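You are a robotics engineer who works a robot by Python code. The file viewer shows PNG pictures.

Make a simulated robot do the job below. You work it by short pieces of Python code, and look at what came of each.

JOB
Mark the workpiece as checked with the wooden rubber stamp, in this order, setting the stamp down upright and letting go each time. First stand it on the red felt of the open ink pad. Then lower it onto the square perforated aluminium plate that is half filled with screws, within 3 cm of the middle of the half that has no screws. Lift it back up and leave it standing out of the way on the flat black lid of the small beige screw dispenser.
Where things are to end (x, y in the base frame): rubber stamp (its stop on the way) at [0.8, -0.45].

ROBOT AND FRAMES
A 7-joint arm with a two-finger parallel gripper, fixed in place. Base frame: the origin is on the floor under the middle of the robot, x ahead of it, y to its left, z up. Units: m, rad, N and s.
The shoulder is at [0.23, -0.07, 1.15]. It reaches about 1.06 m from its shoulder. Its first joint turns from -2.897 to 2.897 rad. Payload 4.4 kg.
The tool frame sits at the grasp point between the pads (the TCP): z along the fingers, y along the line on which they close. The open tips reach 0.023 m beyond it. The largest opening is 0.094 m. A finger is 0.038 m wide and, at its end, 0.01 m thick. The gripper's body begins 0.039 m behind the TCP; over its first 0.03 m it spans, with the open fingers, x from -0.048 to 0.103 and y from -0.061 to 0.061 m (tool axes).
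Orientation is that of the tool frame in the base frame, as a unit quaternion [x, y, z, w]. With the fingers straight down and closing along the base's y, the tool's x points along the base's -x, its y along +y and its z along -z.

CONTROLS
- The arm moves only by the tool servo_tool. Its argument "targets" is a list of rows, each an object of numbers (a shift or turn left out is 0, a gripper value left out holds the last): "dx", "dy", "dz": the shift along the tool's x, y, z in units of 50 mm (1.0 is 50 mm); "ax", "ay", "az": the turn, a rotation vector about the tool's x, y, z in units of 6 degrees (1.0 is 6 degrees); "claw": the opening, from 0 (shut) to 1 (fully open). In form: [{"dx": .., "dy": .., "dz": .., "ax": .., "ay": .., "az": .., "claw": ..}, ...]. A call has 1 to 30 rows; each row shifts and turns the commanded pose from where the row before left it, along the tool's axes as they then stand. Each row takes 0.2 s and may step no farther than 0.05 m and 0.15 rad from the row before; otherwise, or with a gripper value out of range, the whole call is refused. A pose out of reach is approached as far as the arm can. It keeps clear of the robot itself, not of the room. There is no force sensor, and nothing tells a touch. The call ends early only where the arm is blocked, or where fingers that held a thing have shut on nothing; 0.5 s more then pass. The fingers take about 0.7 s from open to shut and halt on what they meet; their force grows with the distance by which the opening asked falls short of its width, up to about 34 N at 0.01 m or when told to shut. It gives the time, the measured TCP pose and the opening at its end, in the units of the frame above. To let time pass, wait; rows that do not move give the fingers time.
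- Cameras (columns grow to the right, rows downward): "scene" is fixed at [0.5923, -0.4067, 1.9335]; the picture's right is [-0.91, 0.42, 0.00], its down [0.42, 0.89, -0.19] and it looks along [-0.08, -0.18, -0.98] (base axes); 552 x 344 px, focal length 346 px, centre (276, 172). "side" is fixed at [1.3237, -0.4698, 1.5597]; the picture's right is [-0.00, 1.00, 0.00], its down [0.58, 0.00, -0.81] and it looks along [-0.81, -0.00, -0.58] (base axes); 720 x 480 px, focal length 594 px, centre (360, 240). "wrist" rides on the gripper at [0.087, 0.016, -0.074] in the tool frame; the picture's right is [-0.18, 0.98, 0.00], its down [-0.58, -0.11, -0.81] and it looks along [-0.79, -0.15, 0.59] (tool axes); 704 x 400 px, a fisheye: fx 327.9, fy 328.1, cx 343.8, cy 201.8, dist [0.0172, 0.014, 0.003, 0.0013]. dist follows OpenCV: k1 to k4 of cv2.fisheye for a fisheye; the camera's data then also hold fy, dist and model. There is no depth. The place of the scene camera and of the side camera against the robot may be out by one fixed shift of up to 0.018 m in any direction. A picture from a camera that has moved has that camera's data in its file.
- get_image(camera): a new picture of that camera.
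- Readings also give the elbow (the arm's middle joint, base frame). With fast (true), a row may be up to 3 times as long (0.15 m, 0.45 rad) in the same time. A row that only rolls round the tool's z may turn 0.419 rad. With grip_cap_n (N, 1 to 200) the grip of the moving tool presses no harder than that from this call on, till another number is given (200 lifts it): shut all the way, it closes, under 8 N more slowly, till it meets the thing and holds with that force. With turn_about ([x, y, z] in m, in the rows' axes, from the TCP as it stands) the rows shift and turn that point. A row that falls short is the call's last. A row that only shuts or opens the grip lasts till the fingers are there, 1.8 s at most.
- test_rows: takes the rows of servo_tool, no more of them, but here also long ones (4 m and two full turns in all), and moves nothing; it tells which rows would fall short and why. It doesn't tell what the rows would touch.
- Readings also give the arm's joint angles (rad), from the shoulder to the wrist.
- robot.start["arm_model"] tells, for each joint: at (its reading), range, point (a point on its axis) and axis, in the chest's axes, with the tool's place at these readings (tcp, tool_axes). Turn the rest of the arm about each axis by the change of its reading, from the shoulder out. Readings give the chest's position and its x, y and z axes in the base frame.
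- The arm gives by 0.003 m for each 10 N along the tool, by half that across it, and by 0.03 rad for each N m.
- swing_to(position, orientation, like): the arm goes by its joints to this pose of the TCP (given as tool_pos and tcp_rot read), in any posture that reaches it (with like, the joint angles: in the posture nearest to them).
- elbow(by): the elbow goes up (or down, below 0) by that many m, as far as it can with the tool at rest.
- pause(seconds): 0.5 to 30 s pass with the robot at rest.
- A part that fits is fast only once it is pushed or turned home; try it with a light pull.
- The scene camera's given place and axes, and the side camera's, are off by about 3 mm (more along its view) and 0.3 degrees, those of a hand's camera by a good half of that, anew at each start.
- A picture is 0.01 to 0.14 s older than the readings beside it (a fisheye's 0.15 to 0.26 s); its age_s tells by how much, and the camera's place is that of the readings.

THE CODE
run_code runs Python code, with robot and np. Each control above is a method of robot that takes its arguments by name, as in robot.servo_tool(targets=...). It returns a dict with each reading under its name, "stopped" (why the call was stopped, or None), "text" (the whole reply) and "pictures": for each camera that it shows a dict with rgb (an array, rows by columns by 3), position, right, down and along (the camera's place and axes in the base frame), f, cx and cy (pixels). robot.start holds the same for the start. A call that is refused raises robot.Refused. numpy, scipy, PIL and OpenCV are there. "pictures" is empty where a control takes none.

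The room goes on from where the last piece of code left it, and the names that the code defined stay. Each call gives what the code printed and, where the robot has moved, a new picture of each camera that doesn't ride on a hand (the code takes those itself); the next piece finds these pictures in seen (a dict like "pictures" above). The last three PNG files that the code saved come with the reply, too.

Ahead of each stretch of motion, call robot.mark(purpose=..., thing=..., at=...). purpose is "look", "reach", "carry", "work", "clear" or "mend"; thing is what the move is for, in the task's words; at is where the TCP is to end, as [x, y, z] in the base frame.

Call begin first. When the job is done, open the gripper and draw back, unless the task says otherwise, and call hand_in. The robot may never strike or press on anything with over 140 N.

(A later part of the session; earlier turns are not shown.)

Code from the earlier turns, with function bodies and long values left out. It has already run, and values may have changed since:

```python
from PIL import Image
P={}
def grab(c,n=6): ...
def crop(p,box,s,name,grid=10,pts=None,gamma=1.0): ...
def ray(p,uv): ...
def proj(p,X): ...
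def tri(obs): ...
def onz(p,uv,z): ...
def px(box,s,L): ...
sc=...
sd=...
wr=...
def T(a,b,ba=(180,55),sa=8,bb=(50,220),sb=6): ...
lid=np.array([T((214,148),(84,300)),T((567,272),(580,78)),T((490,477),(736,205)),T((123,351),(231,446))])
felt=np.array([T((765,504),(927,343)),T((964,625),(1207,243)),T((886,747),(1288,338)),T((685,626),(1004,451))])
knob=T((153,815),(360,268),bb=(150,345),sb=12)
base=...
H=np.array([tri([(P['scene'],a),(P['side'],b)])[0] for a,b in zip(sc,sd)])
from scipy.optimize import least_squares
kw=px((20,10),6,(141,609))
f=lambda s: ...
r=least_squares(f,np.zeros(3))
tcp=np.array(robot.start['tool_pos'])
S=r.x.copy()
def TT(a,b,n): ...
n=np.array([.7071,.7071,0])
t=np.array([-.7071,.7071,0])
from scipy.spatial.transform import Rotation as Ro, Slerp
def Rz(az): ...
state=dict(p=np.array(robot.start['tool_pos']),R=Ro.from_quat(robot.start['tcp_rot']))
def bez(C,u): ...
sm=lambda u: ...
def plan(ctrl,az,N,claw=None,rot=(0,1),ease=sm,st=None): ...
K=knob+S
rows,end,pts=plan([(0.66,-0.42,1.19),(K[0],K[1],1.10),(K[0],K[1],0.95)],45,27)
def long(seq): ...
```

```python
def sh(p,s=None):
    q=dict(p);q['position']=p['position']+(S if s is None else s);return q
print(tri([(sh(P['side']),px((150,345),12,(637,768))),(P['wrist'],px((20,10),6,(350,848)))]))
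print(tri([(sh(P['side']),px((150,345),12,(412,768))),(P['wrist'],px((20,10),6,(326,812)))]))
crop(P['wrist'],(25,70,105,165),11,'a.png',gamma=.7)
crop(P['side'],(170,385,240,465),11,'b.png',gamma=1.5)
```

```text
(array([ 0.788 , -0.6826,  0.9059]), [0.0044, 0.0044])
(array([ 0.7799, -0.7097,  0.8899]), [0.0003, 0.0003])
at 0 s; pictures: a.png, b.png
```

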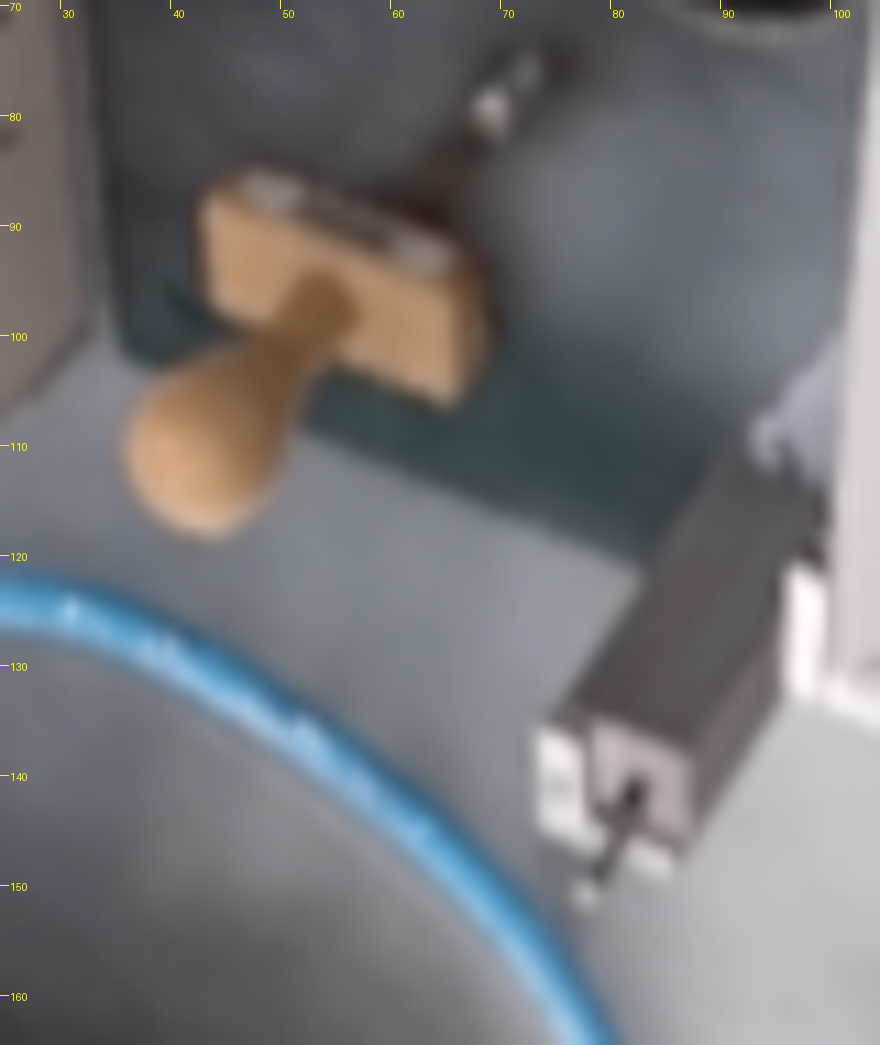

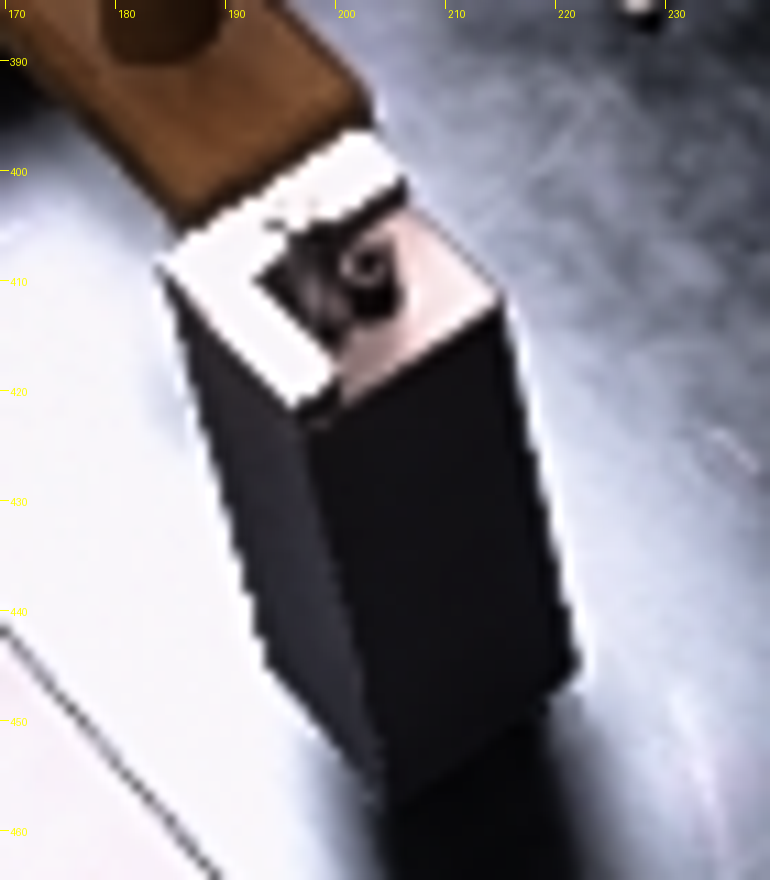

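```python
def go(rows,end,**kw):
    r=robot.servo_tool(targets=rows,**kw)
    print(r['text']); 
    if r['stopped'] is None: state.update(end)
    print('pos err',np.array(r['tool_pos'])-end['p'],'rot err',(Ro.from_quat(r['tcp_rot'])*end['R'].inv()).as_rotvec())
    return r
rows,end,pts=plan([(0.66,-0.42,1.19),(K[0],K[1],1.10),(K[0],K[1],0.935)],45,28,claw=lambda u:1-.25*sm(u*1.3))
robot.mark(purpose='reach',thing='wooden rubber stamp',at=[float(K[0]),float(K[1]),0.876])
r=go(rows,end)
W1=grab('wrist');SD1=grab('side');SC1=grab('scene');r1=r
crop(W1,(0,0,704,400),2,'a.png',grid=50,pts=[proj(W1,K)]+list(proj(W1,base+S))+list(proj(W1,felt+S))+list(proj(W1,lid+S)))
```

```text
max step 0.04759182704286649 0.13190506403452748
t: 6.7
tool_pos: [0.686, -0.7418, 0.9375]
tcp_rot: [0.923, 0.384, 0.002, -0.002]
gripper_width: 0.0711
joint angles: [0.737, 1.201, -0.545, 1.011, 0.59, 1.07, 1.087]
elbow: [0.5479, -0.3865, 1.2869]
joints allow a turn about the tool's z of: [2.094, -4.712]
chest position: [0.2307, -0.0032, 1.1491]
chest axes: [[1.0, 0.0, -0.0014], [0.0, 1.0, 0.0013], [0.0014, -0.0013, 1.0]]
pos err [-0.0009 -0.0004  0.0025] rot err [ 0.0052 -0.0022  0.0031]
at 7 s; pictures: scene, side, a.png
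```

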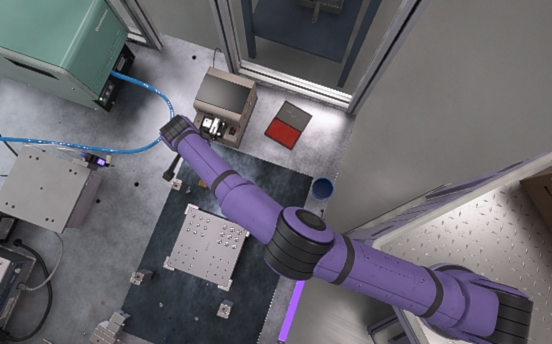

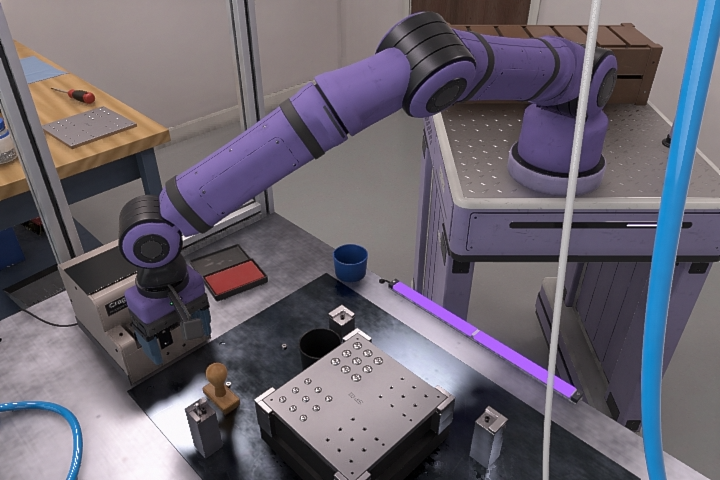

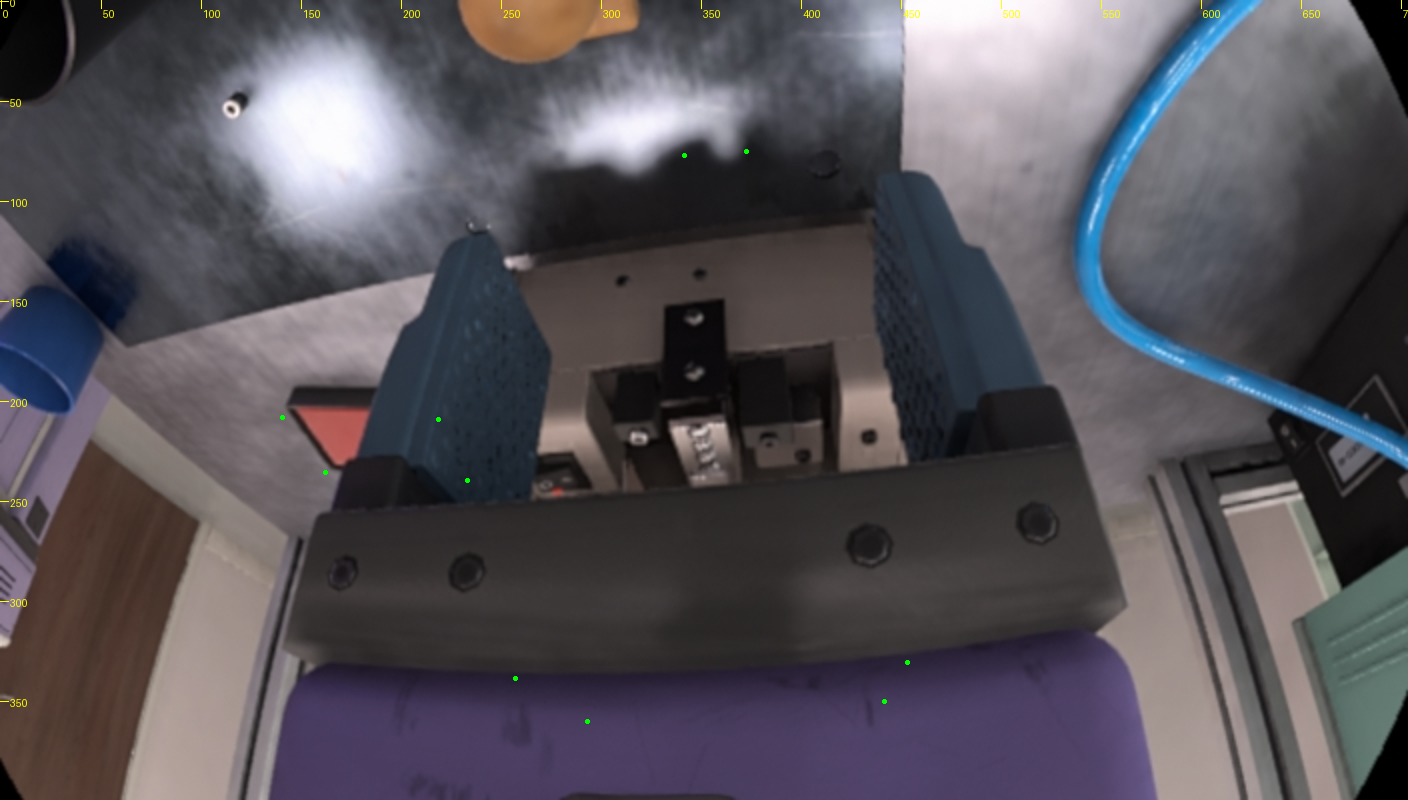

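```python
SD2=grab('side');W2=grab('wrist')
print(np.abs(SD2['rgb'].astype(int)-SD1['rgb'])[350:430,190:250].max())
crop(SD2,(175,350,265,435),12,'a.png',gamma=.7)
d=np.abs(SD2['rgb'].astype(int)-P['side']['rgb']).max(2);d2=np.abs(SC1['rgb'].astype(int)-P['scene']['rgb']).max(2)
D=np.zeros((480,720+552),np.uint8);D[:,:720]=np.clip(d*3,0,255);D[:344,720:]=np.clip(d2*3,0,255);Image.fromarray(D).save('b.png')
a=crop(W2,(210,0,340,50),8,'c.png');b=crop(SC1,(160,155,290,215),8,'c.png',gamma=.7)
im=Image.new('RGB',(a.width,a.height+b.height));im.paste(a,(0,0));im.paste(b,(0,a.height));im.save('c.png')
```

```text
2
at 7 s; pictures: a.png, b.png, c.png
```

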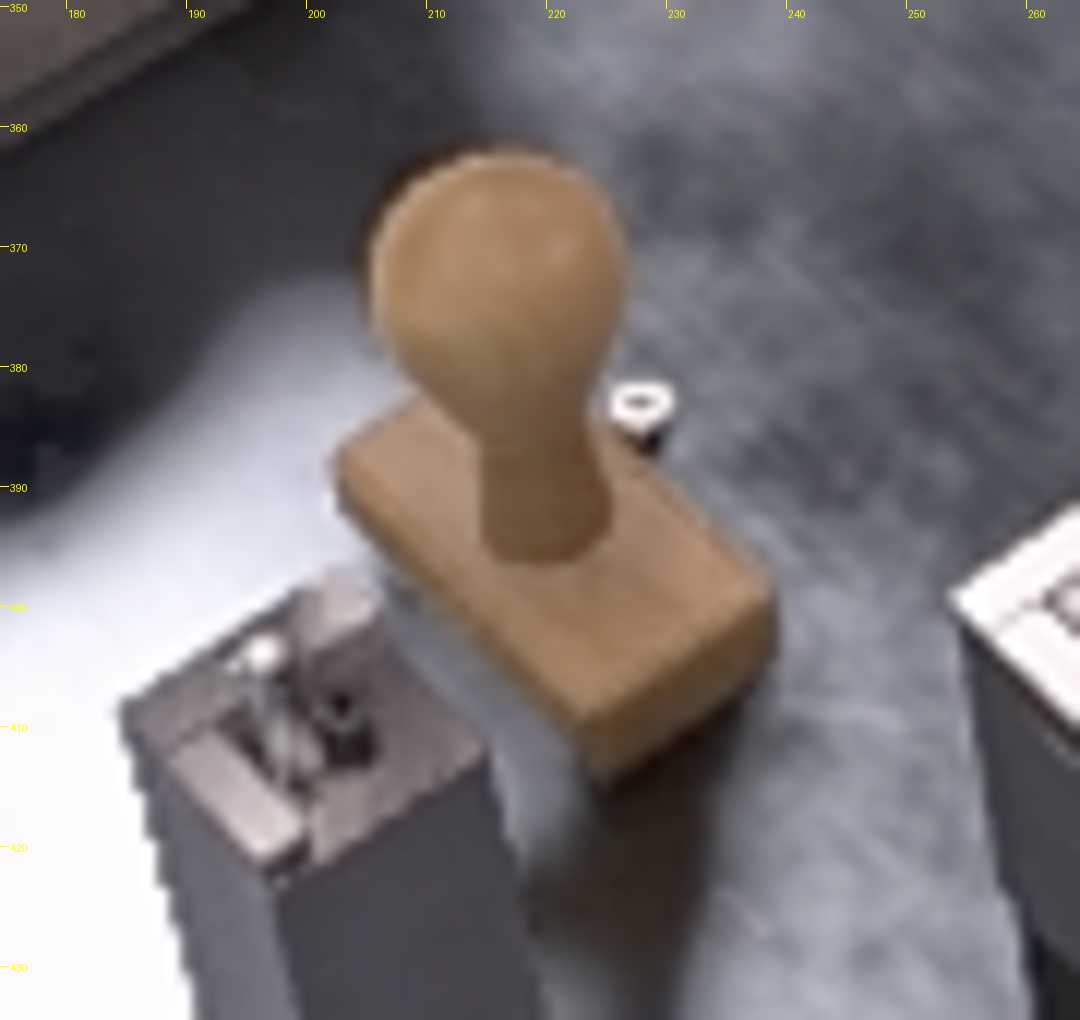

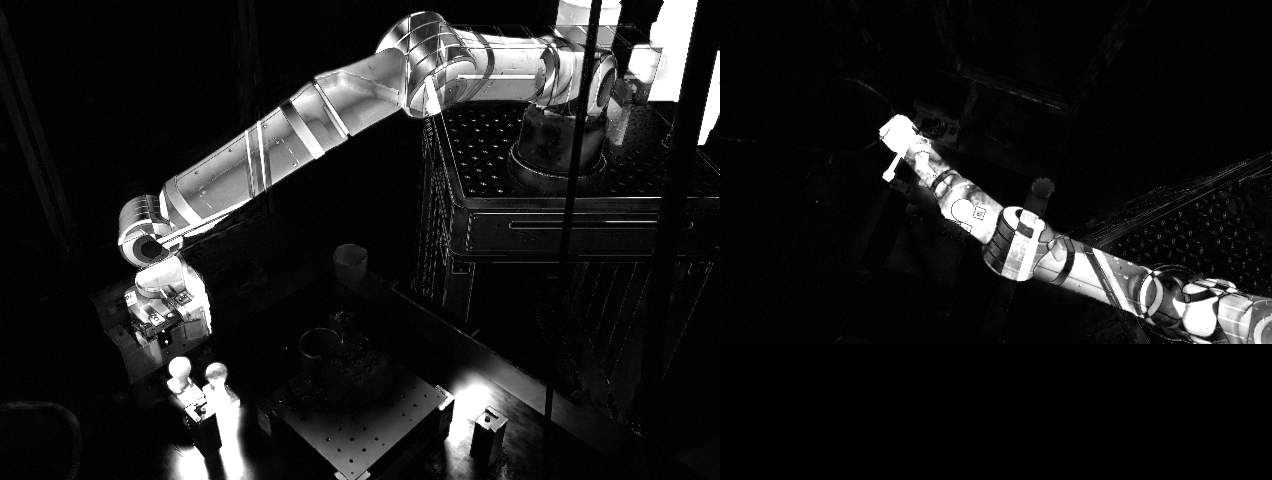

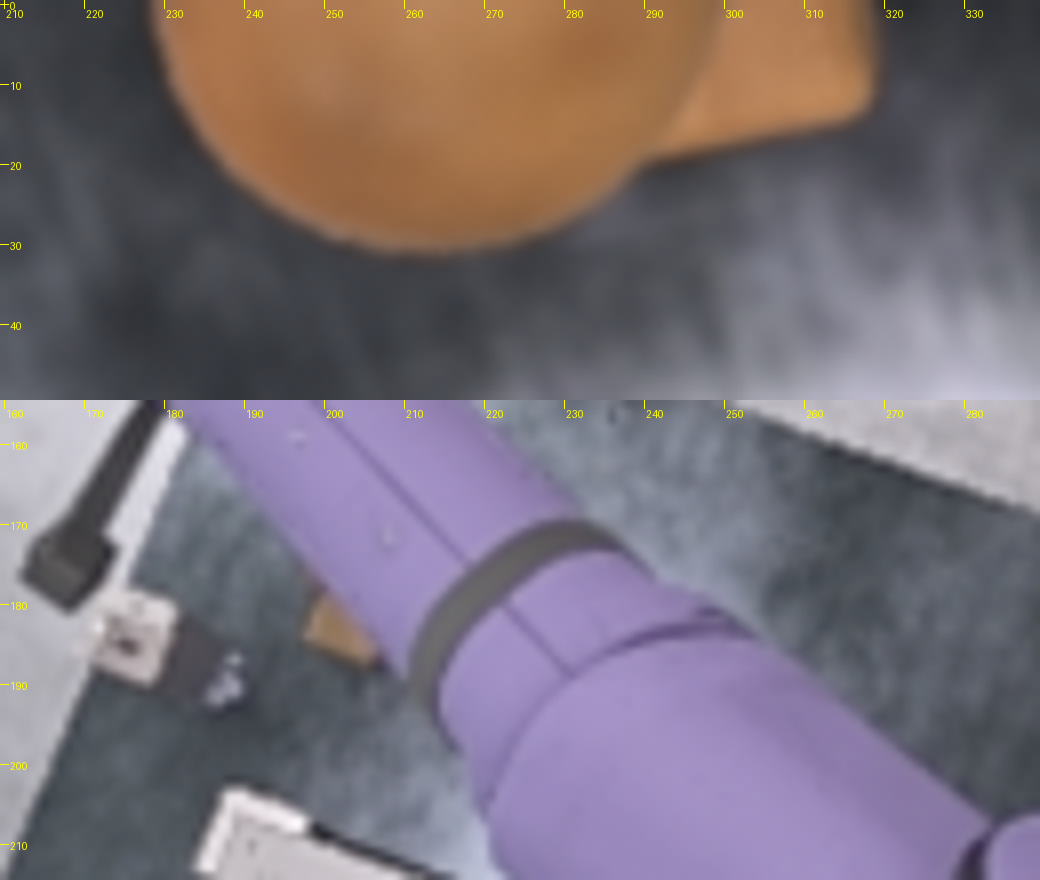

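```python
views={'sc':P['scene'],'sd':P['side'],'w0':P['wrist'],'w1':W2}
OB={}
for i in range(len(sc)): OB['h%d'%i]={'sc':sc[i],'sd':sd[i],'w0':wr[i]}
A8=lambda q:px((180,55),8,q);B4=lambda q:px((40,210),4,q);B6=lambda q:px((50,220),6,q);X2=lambda q:px((0,0),2,q)
OB['knob0']={'sc':A8((153,815)),'sd':px((150,345),12,(360,268)),'w0':kw}
OB['scr1']={'sc':px((155,140),7,(652,329)),'sd':px((240,300),5,(221,229)),'w0':px((20,10),6,(299,144)),'w1':X2((232,109))}
OB['scr0']={'sc':px((155,140),7,(416,253)),'sd':B4((753,695)),'w0':px((20,10),6,(298,418))}
OB['mat']={'sc':px((0,0),3,(939,533)),'sd':X2((652,547)),'w1':X2((127,347))}
OB['d1']={'sd':B4((576,540)),'w1':X2((622,280)),'w0':px((20,10),6,(30,368))}
OB['d2']={'sd':B4((511,573)),'w1':X2((699,273)),'w0':px((20,10),6,(34,435))}
OB['d3']={'sd':B4((505,527)),'w1':X2((694,317))}
OB['d4']={'sd':B4((493,484)),'w1':X2((694,371))}
OB['d5']={'sd':B4((323,497)),'w1':X2((869,436)),'sc':A8((147,527))}
OB['d6']={'sd':B4((518,420)),'w1':X2((639,437))}
OB['m1']={'sd':B4((440,712)),'w1':X2((824,164)),'sc':A8((151,711))}
OB['m2']={'sd':B4((728,535)),'w1':X2((477,223))}
for i,(a,b) in enumerate([((765,504),(927,343)),((964,625),(1207,243)),((886,747),(1288,338)),((685,626),(1004,451))]): OB['f%d'%i]={'sc':A8(a),'sd':B6(b)}
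OB['f2']['w1']=X2((294,407));OB['f1']['w1']=X2((333,465))
for i,(a,b) in enumerate([((214,148),(84,300)),((567,272),(580,78)),((490,477),(736,205)),((123,351),(231,446))]): OB['l%d'%i]={'sc':A8(a),'sd':B6(b)}
def adj(p,dp,dr):
    q=dict(p);R=Ro.from_rotvec(dr);q['position']=p['position']+dp
    for k in('right','down','along'): q[k]=R.apply(p[k])
    return q
def wadj(p,m,e=np.zeros(6)):
    M=np.c_[p['right'],p['down'],p['along']];return adj(p,M@m[:3]+e[:3],M@m[3:6]+e[3:])
def BA():
    global CAM,PT,MW
    names=list(OB);wk=[k for k in views if k[0]=='w'];nc=21+6*len(wk)
    def cams(x):
        C={'sc':adj(views['sc'],x[:3]+x[3:6],x[6:9]),'sd':adj(views['sd'],x[:3]+x[9:12],x[12:15])}
        for i,k in enumerate(wk): C[k]=wadj(views[k],x[15:21],x[21+6*i:27+6*i])
        return C
    sig=np.r_[[.012]*3,[.0022]*3,[.0035]*3,[.0022]*3,[.0035]*3,[.0012]*3,[.002]*3,([.0005]*3+[.0015]*3)*len(wk)]
    x0=np.zeros(nc);x0[:3]=S;C=cams(x0)
    X0=np.array([tri([(C[k],uv) for k,uv in OB[n].items()])[0] for n in names])
    idx={k:([i for i,n in enumerate(names) if k in OB[n]],np.array([OB[n][k] for n in names if k in OB[n]])) for k in views}
    def f(x):
        C=cams(x);X=x[nc:].reshape(-1,3)
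        return np.concatenate([x[:nc]/sig]+[(proj(C[k],X[i])-uv).ravel()/.45 for k,(i,uv) in idx.items()])
    r=least_squares(f,np.r_[x0,X0.ravel()],x_scale=.001,loss='soft_l1',f_scale=2)
    CAM=cams(r.x);PT=dict(zip(names,r.x[nc:].reshape(-1,3)));MW=r.x[15:21]
    print(r.x[:nc].reshape(-1,3),'rms',np.std(r.fun[nc:])*.45)
    for n in names:
        if n[0]!='h' or n in('h0','h1','h2','h20'): print(n,PT[n],{k:(proj(CAM[k],PT[n])-uv).round(1).tolist() for k,uv in OB[n].items()})
BA()
C12=lambda q:px((175,350),12,q)
# knob as a sphere
edge_w=px((210,0),8,[(152,10),(165,80),(200,150),(260,210),(340,245),(430,255),(520,240),(600,200),(670,125),(710,50)])
edge_s=C12([(368,280),(385,212),(430,168),(500,148),(570,163),(612,210),(628,265),(380,335),(618,320)])
def sph(sets,x0):
    R=[ray(c,uv) for c,E in sets for uv in E]
    r=least_squares(lambda x:[np.linalg.norm(np.cross(x[:3]-o,d))-x[3] for o,d in R],x0);print(r.x,np.std(r.fun));return r.x
k2=sph([(CAM['w1'],edge_w),(CAM['sd'],edge_s)],[.7,-.68,.87,.016])
print(onz(CAM['sd'],C12((497,277)),PT['knob0'][2]))
cs=np.array([onz(CAM['sd'],C12(q),.826) for q in [(333,452),(590,718),(775,583)]]);print(cs,(cs[0]+cs[2])/2,np.degrees(np.arctan2(*(cs[1]-cs[0])[[1,0]])),np.linalg.norm(np.diff(cs,axis=0),axis=1))
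```

```text
[[-0.01   -0.0022 -0.0089]
 [-0.0003  0.0002  0.0014]
 [ 0.0007  0.0021 -0.0024]
 [ 0.     -0.0003 -0.0017]
 [ 0.0021 -0.0023 -0.0007]
 [-0.0003  0.0002  0.0002]
 [ 0.      0.0016 -0.0002]
 [ 0.     -0.     -0.    ]
 [-0.0002 -0.0001  0.0012]
 [-0.      0.      0.    ]
 [-0.0004 -0.0004 -0.0003]] rms 0.15269500679406658
h0 [ 0.653  -0.4767  0.8894] {'sc': [0.0, 0.2], 'sd': [0.1, 0.1], 'w0': [-0.2, 0.0]}
h1 [ 0.7716 -0.5957  0.8895] {'sc': [0.2, 0.2], 'sd': [-0.1, 0.0], 'w0': [-0.0, 0.1]}
h2 [ 0.7658 -0.3633  0.8893] {'sc': [-0.0, 0.0], 'sd': [0.0, 0.0], 'w0': [-0.0, -0.0]}
h20 [ 0.8675 -0.4834  0.8891] {'sc': [0.1, -0.1], 'sd': [0.1, 0.1], 'w0': [-0.2, 0.1]}
knob0 [ 0.69   -0.7472  0.8652] {'sc': [-0.1, -0.1], 'sd': [-0.1, -0.3], 'w0': [0.5, -0.1]}
scr1 [ 0.589  -0.6033  0.8089] {'sc': [0.3, -0.1], 'sd': [-0.2, -0.3], 'w0': [0.0, -0.0], 'w1': [-0.0, -0.2]}
scr0 [ 0.6728 -0.6838  0.8075] {'sc': [0.7, -0.4], 'sd': [0.1, 0.1], 'w0': [0.1, 0.4]}
mat [ 0.3832 -0.5419  0.8033] {'sc': [0.0, -0.1], 'sd': [-0.2, -0.4], 'w1': [-0.1, -0.3]}
d1 [ 0.6018 -0.7699  0.8229] {'sd': [-0.2, -0.2], 'w1': [-0.1, -0.2], 'w0': [-0.1, 0.0]}
d2 [ 0.6232 -0.7913  0.825 ] {'sd': [-0.2, -0.0], 'w1': [-0.1, -0.1], 'w0': [-0.2, 0.1]}
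d3 [ 0.6264 -0.7867  0.8538] {'sd': [0.3, 0.5], 'w1': [0.0, 0.2]}
d4 [ 0.6232 -0.7888  0.8746] {'sd': [0.0, 0.5], 'w1': [-0.1, 0.2]}
d5 [ 0.6444 -0.8468  0.8896] {'sd': [-0.1, -0.2], 'w1': [0.0, -0.1], 'sc': [0.1, 0.2]}
d6 [ 0.6047 -0.7801  0.8936] {'sd': [0.1, -0.1], 'w1': [0.0, -0.0]}
m1 [ 0.6798 -0.8078  0.8048] {'sd': [0.1, 0.2], 'w1': [0.0, 0.1], 'sc': [-0.1, 0.1]}
m2 [ 0.5813 -0.712   0.8044] {'sd': [-0.1, 0.2], 'w1': [-0.1, 0.1]}
f0 [ 0.4084 -0.7783  0.8124] {'sc': [0.0, 0.0], 'sd': [-0.0, -0.0]}
f1 [ 0.3571 -0.6933  0.8151] {'sc': [-0.2, 0.3], 'sd': [0.4, -0.3], 'w1': [0.3, 0.0]}
f2 [ 0.4082 -0.66    0.814 ] {'sc': [0.1, 0.1], 'sd': [0.0, 0.3], 'w1': [0.0, 0.2]}
f3 [ 0.4617 -0.7429  0.8122] {'sc': [0.2, 0.3], 'sd': [-0.2, -0.0]}
l0 [ 0.5592 -0.9527  0.9492] {'sc': [-0.2, -0.3], 'sd': [0.2, 0.1]}
l1 [ 0.4587 -0.8476  0.9526] {'sc': [-0.1, -0.2], 'sd': [0.1, 0.0]}
l2 [ 0.518  -0.7867  0.9509] {'sc': [-0.2, -0.4], 'sd': [0.2, 0.1]}
l3 [ 0.6221 -0.889   0.9518] {'sc': [-0.0, -0.0], 'sd': [0.0, 0.0]}
[ 0.699  -0.69    0.8621  0.016 ] 0.0001858226355548779
[ 0.7019 -0.689   0.8652]
[[ 0.6966 -0.7168  0.826 ]
 [ 0.7387 -0.6756  0.826 ]
 [ 0.7176 -0.656   0.826 ]] [ 0.7071 -0.6864  0.826 ] 44.33414879410936 [0.059  0.0288]
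at 7 s; pictures: none, as the robot has not moved
```

```python
G=np.array([0.7003,-0.6893,0.8665])
rows,end,pts=plan([(G[0],G[1],0.935),(G[0],G[1],0.925),G],45,10)
print(pts)
robot.mark(purpose='reach',thing='wooden rubber stamp',at=G.tolist())
r=go(rows,end);r3=r
W3=grab('wrist');SD3=grab('side')
crop(W3,(0,0,704,400),2,'a.png',grid=50,pts=[proj(wadj(W3,MW),k2[:3])])
crop(SD3,(140,290,290,440),6,'b.png',gamma=.7)
```

```text
max step 0.014868584538909033 1.110223057013237e-16
[[ 0.6878 -0.7377  0.935 ]
 [ 0.6904 -0.7279  0.9347]
 [ 0.6936 -0.7154  0.9334]
 [ 0.6965 -0.7039  0.9298]
 [ 0.6986 -0.6958  0.9227]
 [ 0.6997 -0.6914  0.9114]
 [ 0.7002 -0.6898  0.8968]
 [ 0.7003 -0.6893  0.882 ]
 [ 0.7003 -0.6893  0.8707]
 [ 0.7003 -0.6893  0.8665]]
t: 9.0
tool_pos: [0.6999, -0.6889, 0.8683]
tcp_rot: [0.923, 0.384, 0.002, -0.003]
gripper_width: 0.0711
joint angles: [0.668, 1.22, -0.504, 1.162, 0.62, 0.909, 1.08]
elbow: [0.5684, -0.3663, 1.2743]
joints allow a turn about the tool's z of: [2.094, -4.887]
chest position: [0.2308, -0.0031, 1.1491]
chest axes: [[1.0, 0.0001, -0.0014], [-0.0001, 1.0, 0.0013], [0.0014, -0.0013, 1.0]]
pos err [-0.0004  0.0004  0.0018] rot err [ 0.0071 -0.0014  0.0031]
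at 9 s; pictures: scene, side, a.png, b.png
```

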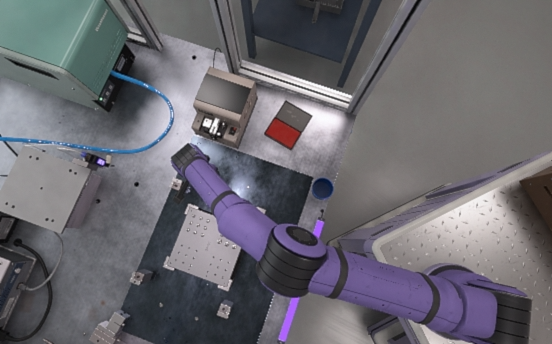

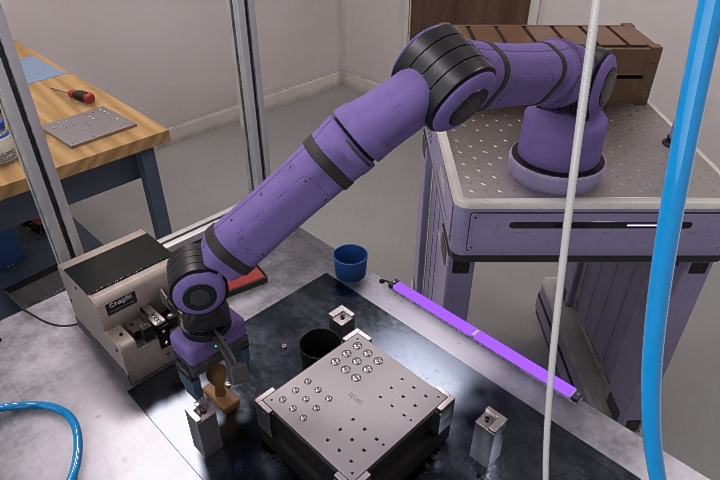

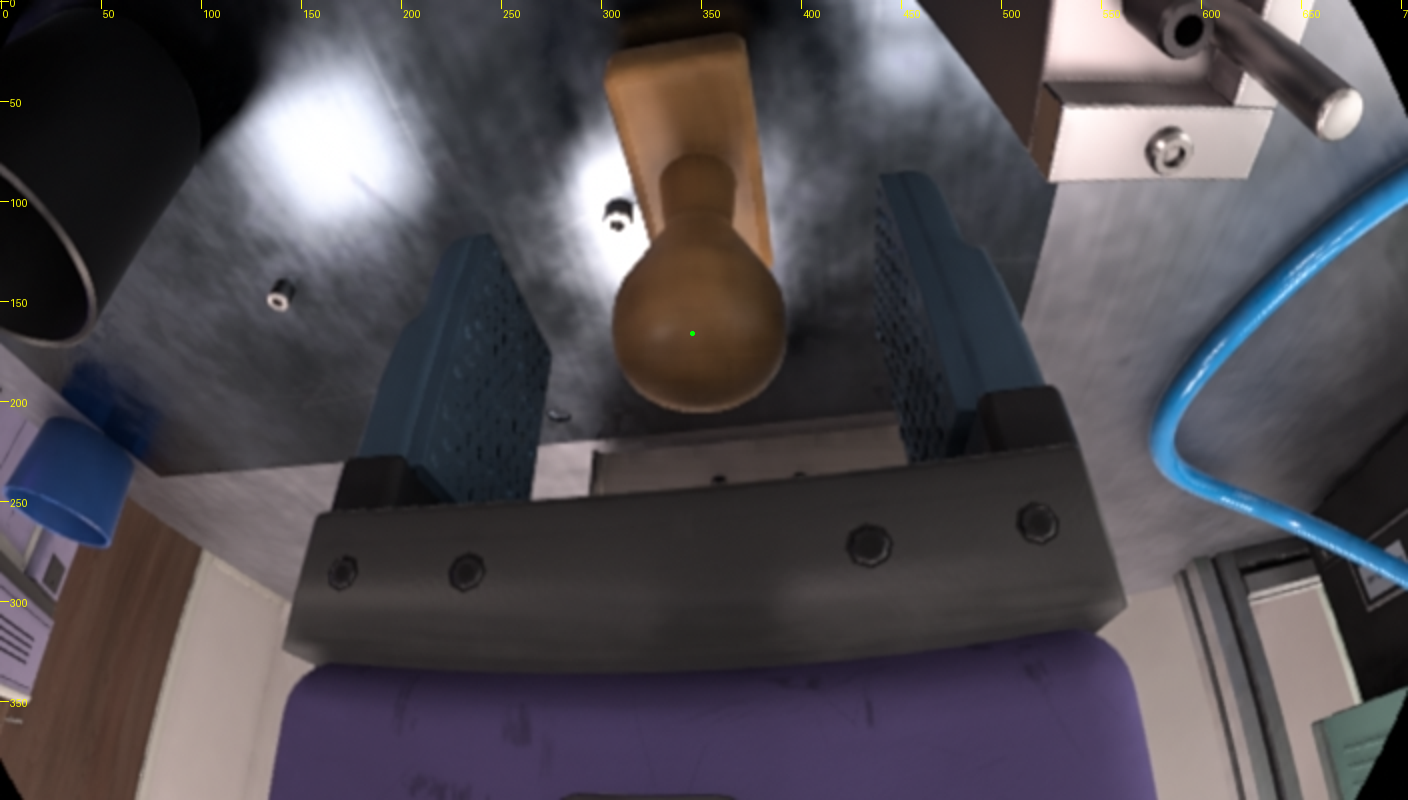

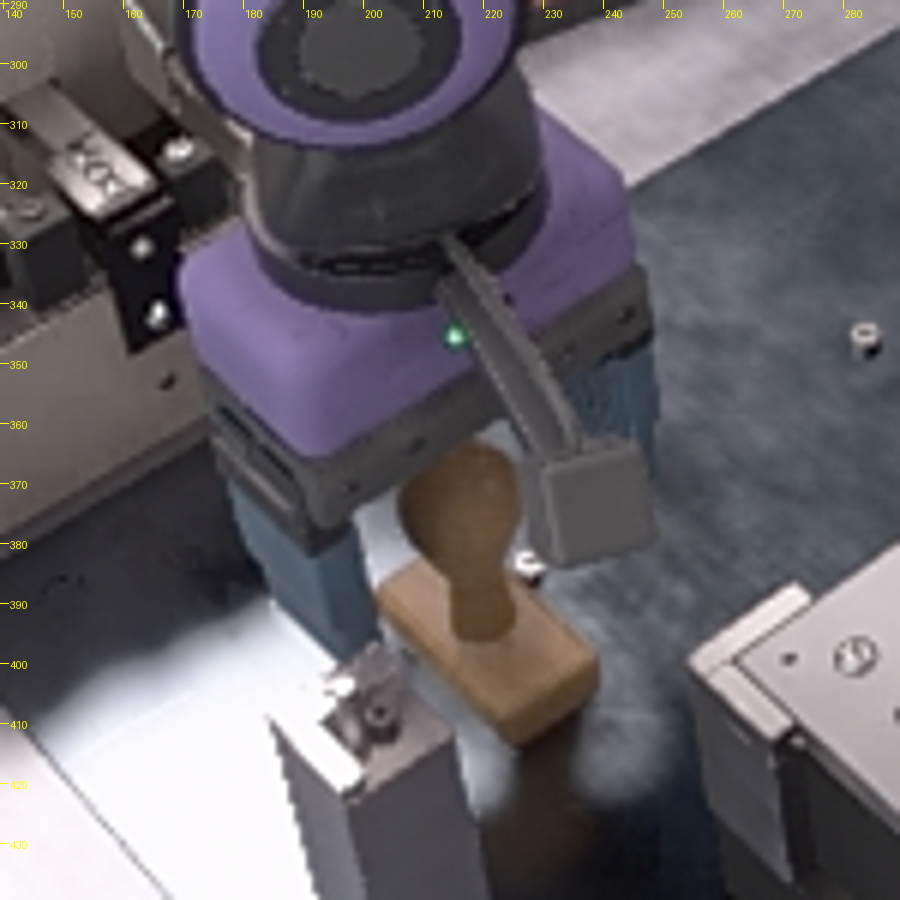

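```python
views['w3']=W3
OB['scr1']['w3']=X2((278,301));OB['mat']['w3']=X2((160,476));OB['m2']['w3']=X2((558,414));OB['d1']['w3']=X2((719,480));OB['scr0']['w3']=X2((617,223))
BA()
edge_3=X2([(612,328),(620,366),(645,397),(700,413),(750,398),(778,365),(787,322),(780,288),(620,290)])
k3=sph([(CAM['w1'],edge_w),(CAM['sd'],edge_s),(CAM['w3'],edge_3)],k2)
def intool(r,X): return Ro.from_quat(r['tcp_rot']).inv().apply(np.array(X)-r['tool_pos'])
print(intool(r3,k3[:3]))
for a,b in [((745,36),(590,718)),((604,66),(775,583))]: print(tri([(CAM['w3'],X2(a)),(CAM['sd'],C12(b))]))
crop(W3,(280,0,420,220),5,'a.png',gamma=.6,pts=[proj(CAM['w3'],np.r_[r3['tool_pos'][:2],z]) for z in (.804,.818,.84,.863)])
```

```text
[[-0.0092 -0.0024 -0.0084]
 [-0.0005  0.0003  0.0014]
 [ 0.0009  0.0024 -0.0027]
 [ 0.0002 -0.0004 -0.0017]
 [ 0.0022 -0.0028 -0.0012]
 [ 0.0001  0.0002  0.0002]
 [-0.      0.0021 -0.    ]
 [ 0.      0.     -0.    ]
 [-0.0001 -0.0001  0.0008]
 [ 0.0003  0.0001 -0.0003]
 [-0.     -0.0013 -0.0007]
 [-0.0003 -0.0002  0.0003]
 [-0.0005  0.0008  0.0007]] rms 0.15784227703661988
h0 [ 0.6534 -0.4767  0.8885] {'sc': [0.1, 0.1], 'sd': [0.0, 0.1], 'w0': [-0.2, 0.0]}
h1 [ 0.772  -0.5959  0.8886] {'sc': [0.2, 0.2], 'sd': [-0.1, 0.0], 'w0': [-0.0, 0.1]}
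h2 [ 0.7663 -0.3631  0.8885] {'sc': [-0.0, 0.0], 'sd': [-0.0, -0.0], 'w0': [-0.0, -0.0]}
h20 [ 0.8682 -0.4835  0.8882] {'sc': [0.1, -0.1], 'sd': [0.1, 0.1], 'w0': [-0.2, 0.1]}
knob0 [ 0.6904 -0.7475  0.8642] {'sc': [-0.1, -0.1], 'sd': [-0.1, -0.3], 'w0': [0.5, -0.1]}
scr1 [ 0.5893 -0.6033  0.8078] {'sc': [0.3, -0.1], 'sd': [-0.1, -0.3], 'w0': [0.1, -0.0], 'w1': [0.1, -0.2], 'w3': [-0.1, 0.1]}
scr0 [ 0.6731 -0.6845  0.8064] {'sc': [0.7, -0.5], 'sd': [-0.1, 0.1], 'w0': [-0.0, 0.4], 'w3': [-0.1, -0.1]}
mat [ 0.3834 -0.5416  0.8022] {'sc': [0.1, -0.0], 'sd': [-0.1, -0.4], 'w1': [-0.2, -0.4], 'w3': [0.2, 0.1]}
d1 [ 0.6019 -0.7706  0.8213] {'sd': [-0.3, -0.0], 'w1': [0.1, -0.4], 'w0': [-0.1, -0.1], 'w3': [-0.2, 0.3]}
d2 [ 0.6234 -0.7918  0.824 ] {'sd': [-0.3, -0.0], 'w1': [-0.1, -0.1], 'w0': [-0.2, 0.1]}
d3 [ 0.6268 -0.787   0.8531] {'sd': [0.2, 0.4], 'w1': [0.0, 0.2]}
d4 [ 0.6236 -0.7891  0.874 ] {'sd': [0.0, 0.5], 'w1': [-0.1, 0.2]}
d5 [ 0.6448 -0.8472  0.889 ] {'sd': [-0.1, -0.3], 'w1': [0.0, -0.1], 'sc': [0.0, 0.2]}
d6 [ 0.6054 -0.7802  0.8932] {'sd': [0.1, -0.1], 'w1': [0.0, -0.0]}
m1 [ 0.6803 -0.8082  0.804 ] {'sd': [0.1, 0.2], 'w1': [-0.0, 0.1], 'sc': [-0.2, 0.1]}
m2 [ 0.5802 -0.7123  0.802 ] {'sd': [0.2, 0.1], 'w1': [-0.3, 0.2], 'w3': [0.3, -0.1]}
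f0 [ 0.4084 -0.7786  0.8113] {'sc': [0.0, 0.1], 'sd': [-0.0, -0.0]}
f1 [ 0.357  -0.6935  0.814 ] {'sc': [-0.2, 0.3], 'sd': [0.4, -0.3], 'w1': [0.3, 0.0]}
f2 [ 0.4083 -0.6601  0.8129] {'sc': [0.1, 0.1], 'sd': [0.0, 0.3], 'w1': [0.0, 0.2]}
f3 [ 0.4617 -0.7432  0.8111] {'sc': [0.2, 0.3], 'sd': [-0.2, -0.0]}
l0 [ 0.5594 -0.9532  0.9485] {'sc': [-0.2, -0.3], 'sd': [0.2, 0.1]}
l1 [ 0.4588 -0.8479  0.9519] {'sc': [-0.1, -0.2], 'sd': [0.1, 0.0]}
l2 [ 0.5182 -0.7871  0.9501] {'sc': [-0.2, -0.4], 'sd': [0.2, 0.1]}
l3 [ 0.6223 -0.8894  0.9511] {'sc': [-0.0, -0.0], 'sd': [0.0, 0.0]}
[ 0.7005 -0.6903  0.8622  0.0161] 0.00043260667397607307
[-0.0006  0.0014  0.0061]
(array([ 0.7379, -0.6758,  0.8233]), [0.0006, 0.0006])
(array([ 0.7186, -0.6563,  0.8257]), [0.0001, 0.0001])
at 9 s; pictures: a.png
```

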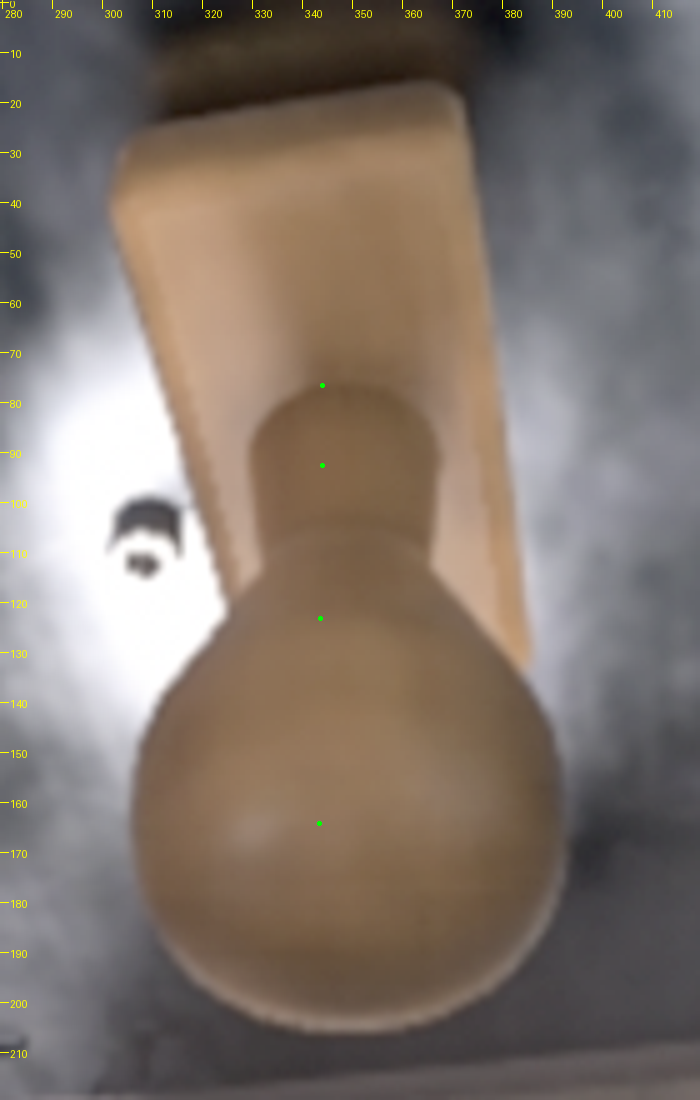

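```python
G2=state['p']+state['R'].apply([0,0.0017,0])
rows,end,pts=plan([G2],45,1,claw=0)
rows+= [{'claw':0}]
robot.mark(purpose='reach',thing='wooden rubber stamp',at=G2.tolist())
r=go(rows,end,grip_cap_n=20);r4=r
W4=grab('wrist');SD4=grab('side')
print(robot.get_image(camera='wrist')['text'])
crop(W4,(0,0,704,400),2,'a.png',grid=50,gamma=.7)
crop(SD4,(140,290,290,440),6,'b.png',gamma=.7)
```

```text
max step 0.0017000000000000294 1.1102230246251568e-16
t: 9.9
tool_pos: [0.7011, -0.6913, 0.8688]
tcp_rot: [0.923, 0.384, 0.002, 0.0]
gripper_width: 0.0464
joint angles: [0.668, 1.222, -0.506, 1.157, 0.621, 0.904, 1.084]
elbow: [0.5709, -0.3659, 1.2767]
joints allow a turn about the tool's z of: [2.094, -4.887]
chest position: [0.2307, -0.0032, 1.1491]
chest axes: [[1.0, 0.0, -0.0014], [0.0, 1.0, 0.0013], [0.0014, -0.0013, 1.0]]
pos err [-0.0004 -0.0008  0.0023] rot err [ 0.0015 -0.0037  0.0031]
taken
at 10 s; pictures: scene, side, a.png, b.png
```

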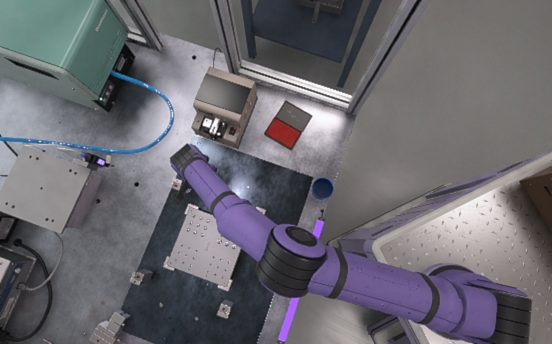

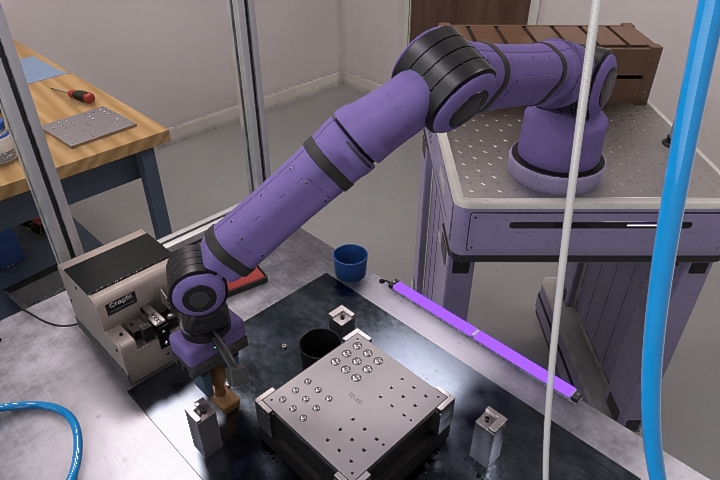

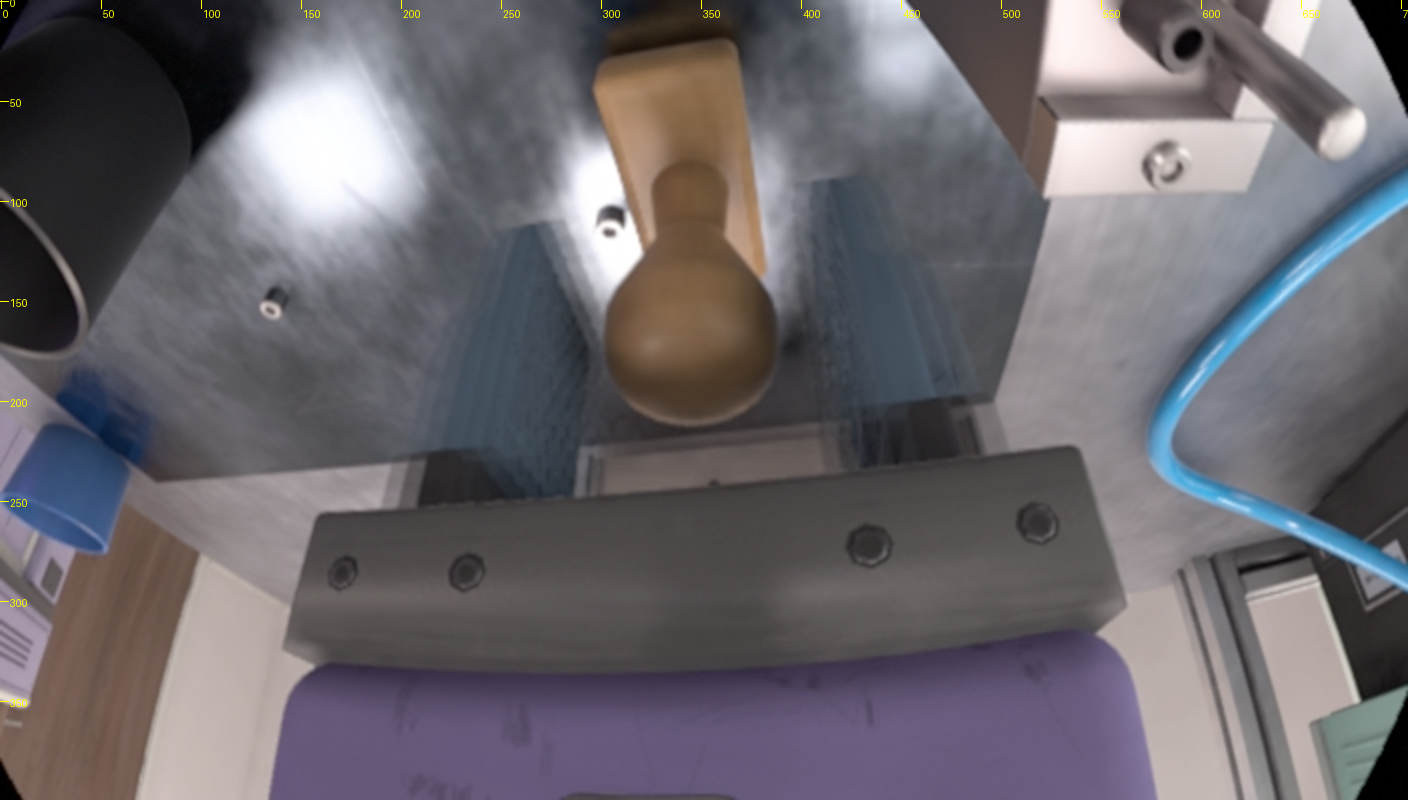

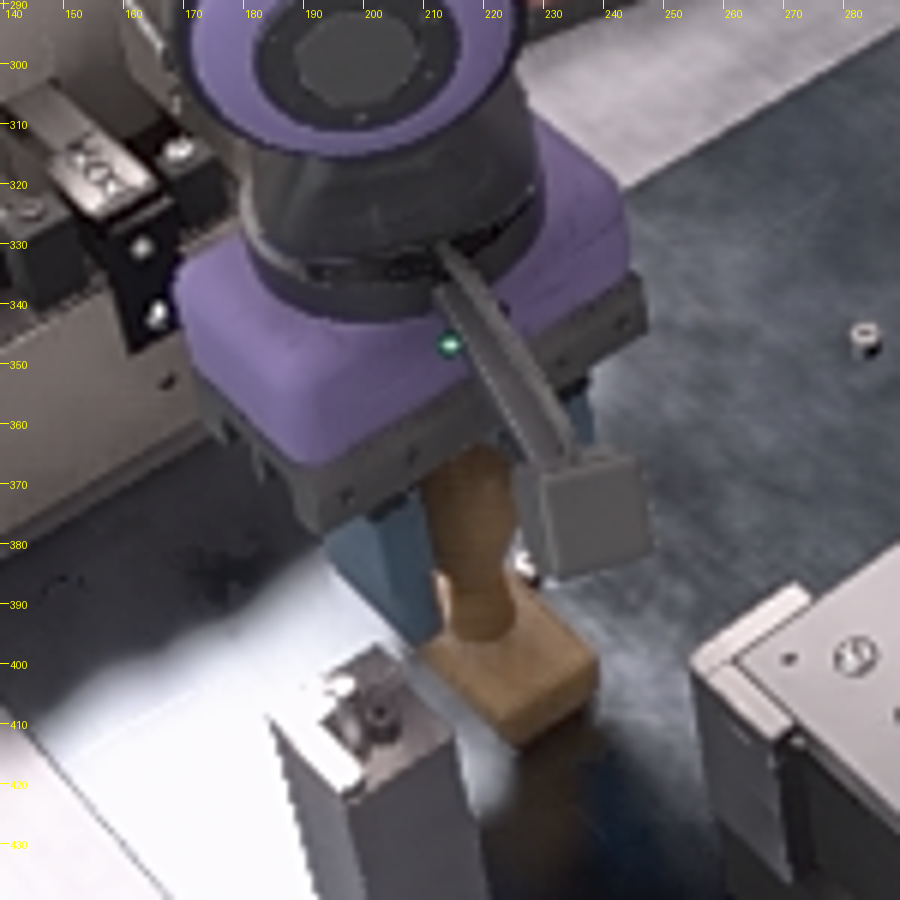

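```python
W4=grab('wrist');print({k:v for k,v in robot.get_image(camera='wrist').items() if k!='pictures'}, W4['position'],W3['position'])
crop(W4,(0,0,704,400),2,'a.png',grid=50,gamma=.7)
F=np.mean([PT['f%d'%i] for i in range(4)],0);L=np.mean([PT['l%d'%i] for i in range(4)],0)
e=(PT['f1']-PT['f0'])+(PT['f2']-PT['f3']);azF=np.degrees(np.arctan2(e[1],e[0]));print(F,azF,L)
p=state['p']
rows,end,pts=plan([(p[0],p[1],0.96),(p[0]-.01,p[1]+.01,1.04),(0.55,-0.60,1.03),(F[0],F[1]+.01,1.03),(F[0],F[1],0.96),(F[0],F[1],0.895)],azF,24,rot=(.2,.85))
print(np.c_[pts,pts@n,pts@t])
print(robot.test_rows(targets=rows)['text'])
```

```text
{'stopped': None, 'text': 'taken', 'taken': ''} [ 0.7729 -0.6401  0.9433] [ 0.7718 -0.6396  0.9434]
[ 0.4088 -0.7188  0.8123] 121.95693954224733 [ 0.5397 -0.8694  0.9504]
max step 0.035168749524469876 0.13498895564729435
[[ 0.7015 -0.6905  0.8689  0.0078 -0.9843]
 [ 0.7014 -0.6905  0.876   0.0078 -0.9842]
 [ 0.7012 -0.6902  0.8875  0.0077 -0.9838]
 [ 0.7002 -0.6896  0.9028  0.0075 -0.9827]
 [ 0.6976 -0.6881  0.9209  0.0068 -0.9798]
 [ 0.6923 -0.6854  0.9406  0.0049 -0.9741]
 [ 0.6827 -0.6813  0.9603  0.001  -0.9645]
 [ 0.6676 -0.6763  0.9786 -0.0062 -0.9503]
 [ 0.6461 -0.6712  0.994  -0.0177 -0.9315]
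 [ 0.6185 -0.6672  1.0055 -0.0344 -0.9091]
 [ 0.5862 -0.6656  1.0124 -0.0562 -0.8851]
 [ 0.5512 -0.6673  1.0146 -0.0821 -0.8616]
 [ 0.5165 -0.6724  1.012  -0.1102 -0.8407]
 [ 0.4848 -0.6803  1.0051 -0.1382 -0.8239]
 [ 0.4583 -0.6896  0.9945 -0.1636 -0.8117]
 [ 0.4381 -0.6988  0.981  -0.1843 -0.8039]
 [ 0.4243 -0.7066  0.9658 -0.1996 -0.7996]
 [ 0.4159 -0.7123  0.95   -0.2096 -0.7977]
 [ 0.4115 -0.7158  0.9347 -0.2152 -0.7971]
 [ 0.4096 -0.7177  0.9211 -0.2179 -0.7971]
 [ 0.409  -0.7185  0.9099 -0.2189 -0.7973]
 [ 0.4089 -0.7188  0.9017 -0.2191 -0.7974]
 [ 0.4088 -0.7188  0.8967 -0.2192 -0.7974]
 [ 0.4088 -0.7188  0.895  -0.2192 -0.7974]]
every row is in reach
at 10 s; pictures: scene, side, a.png
```

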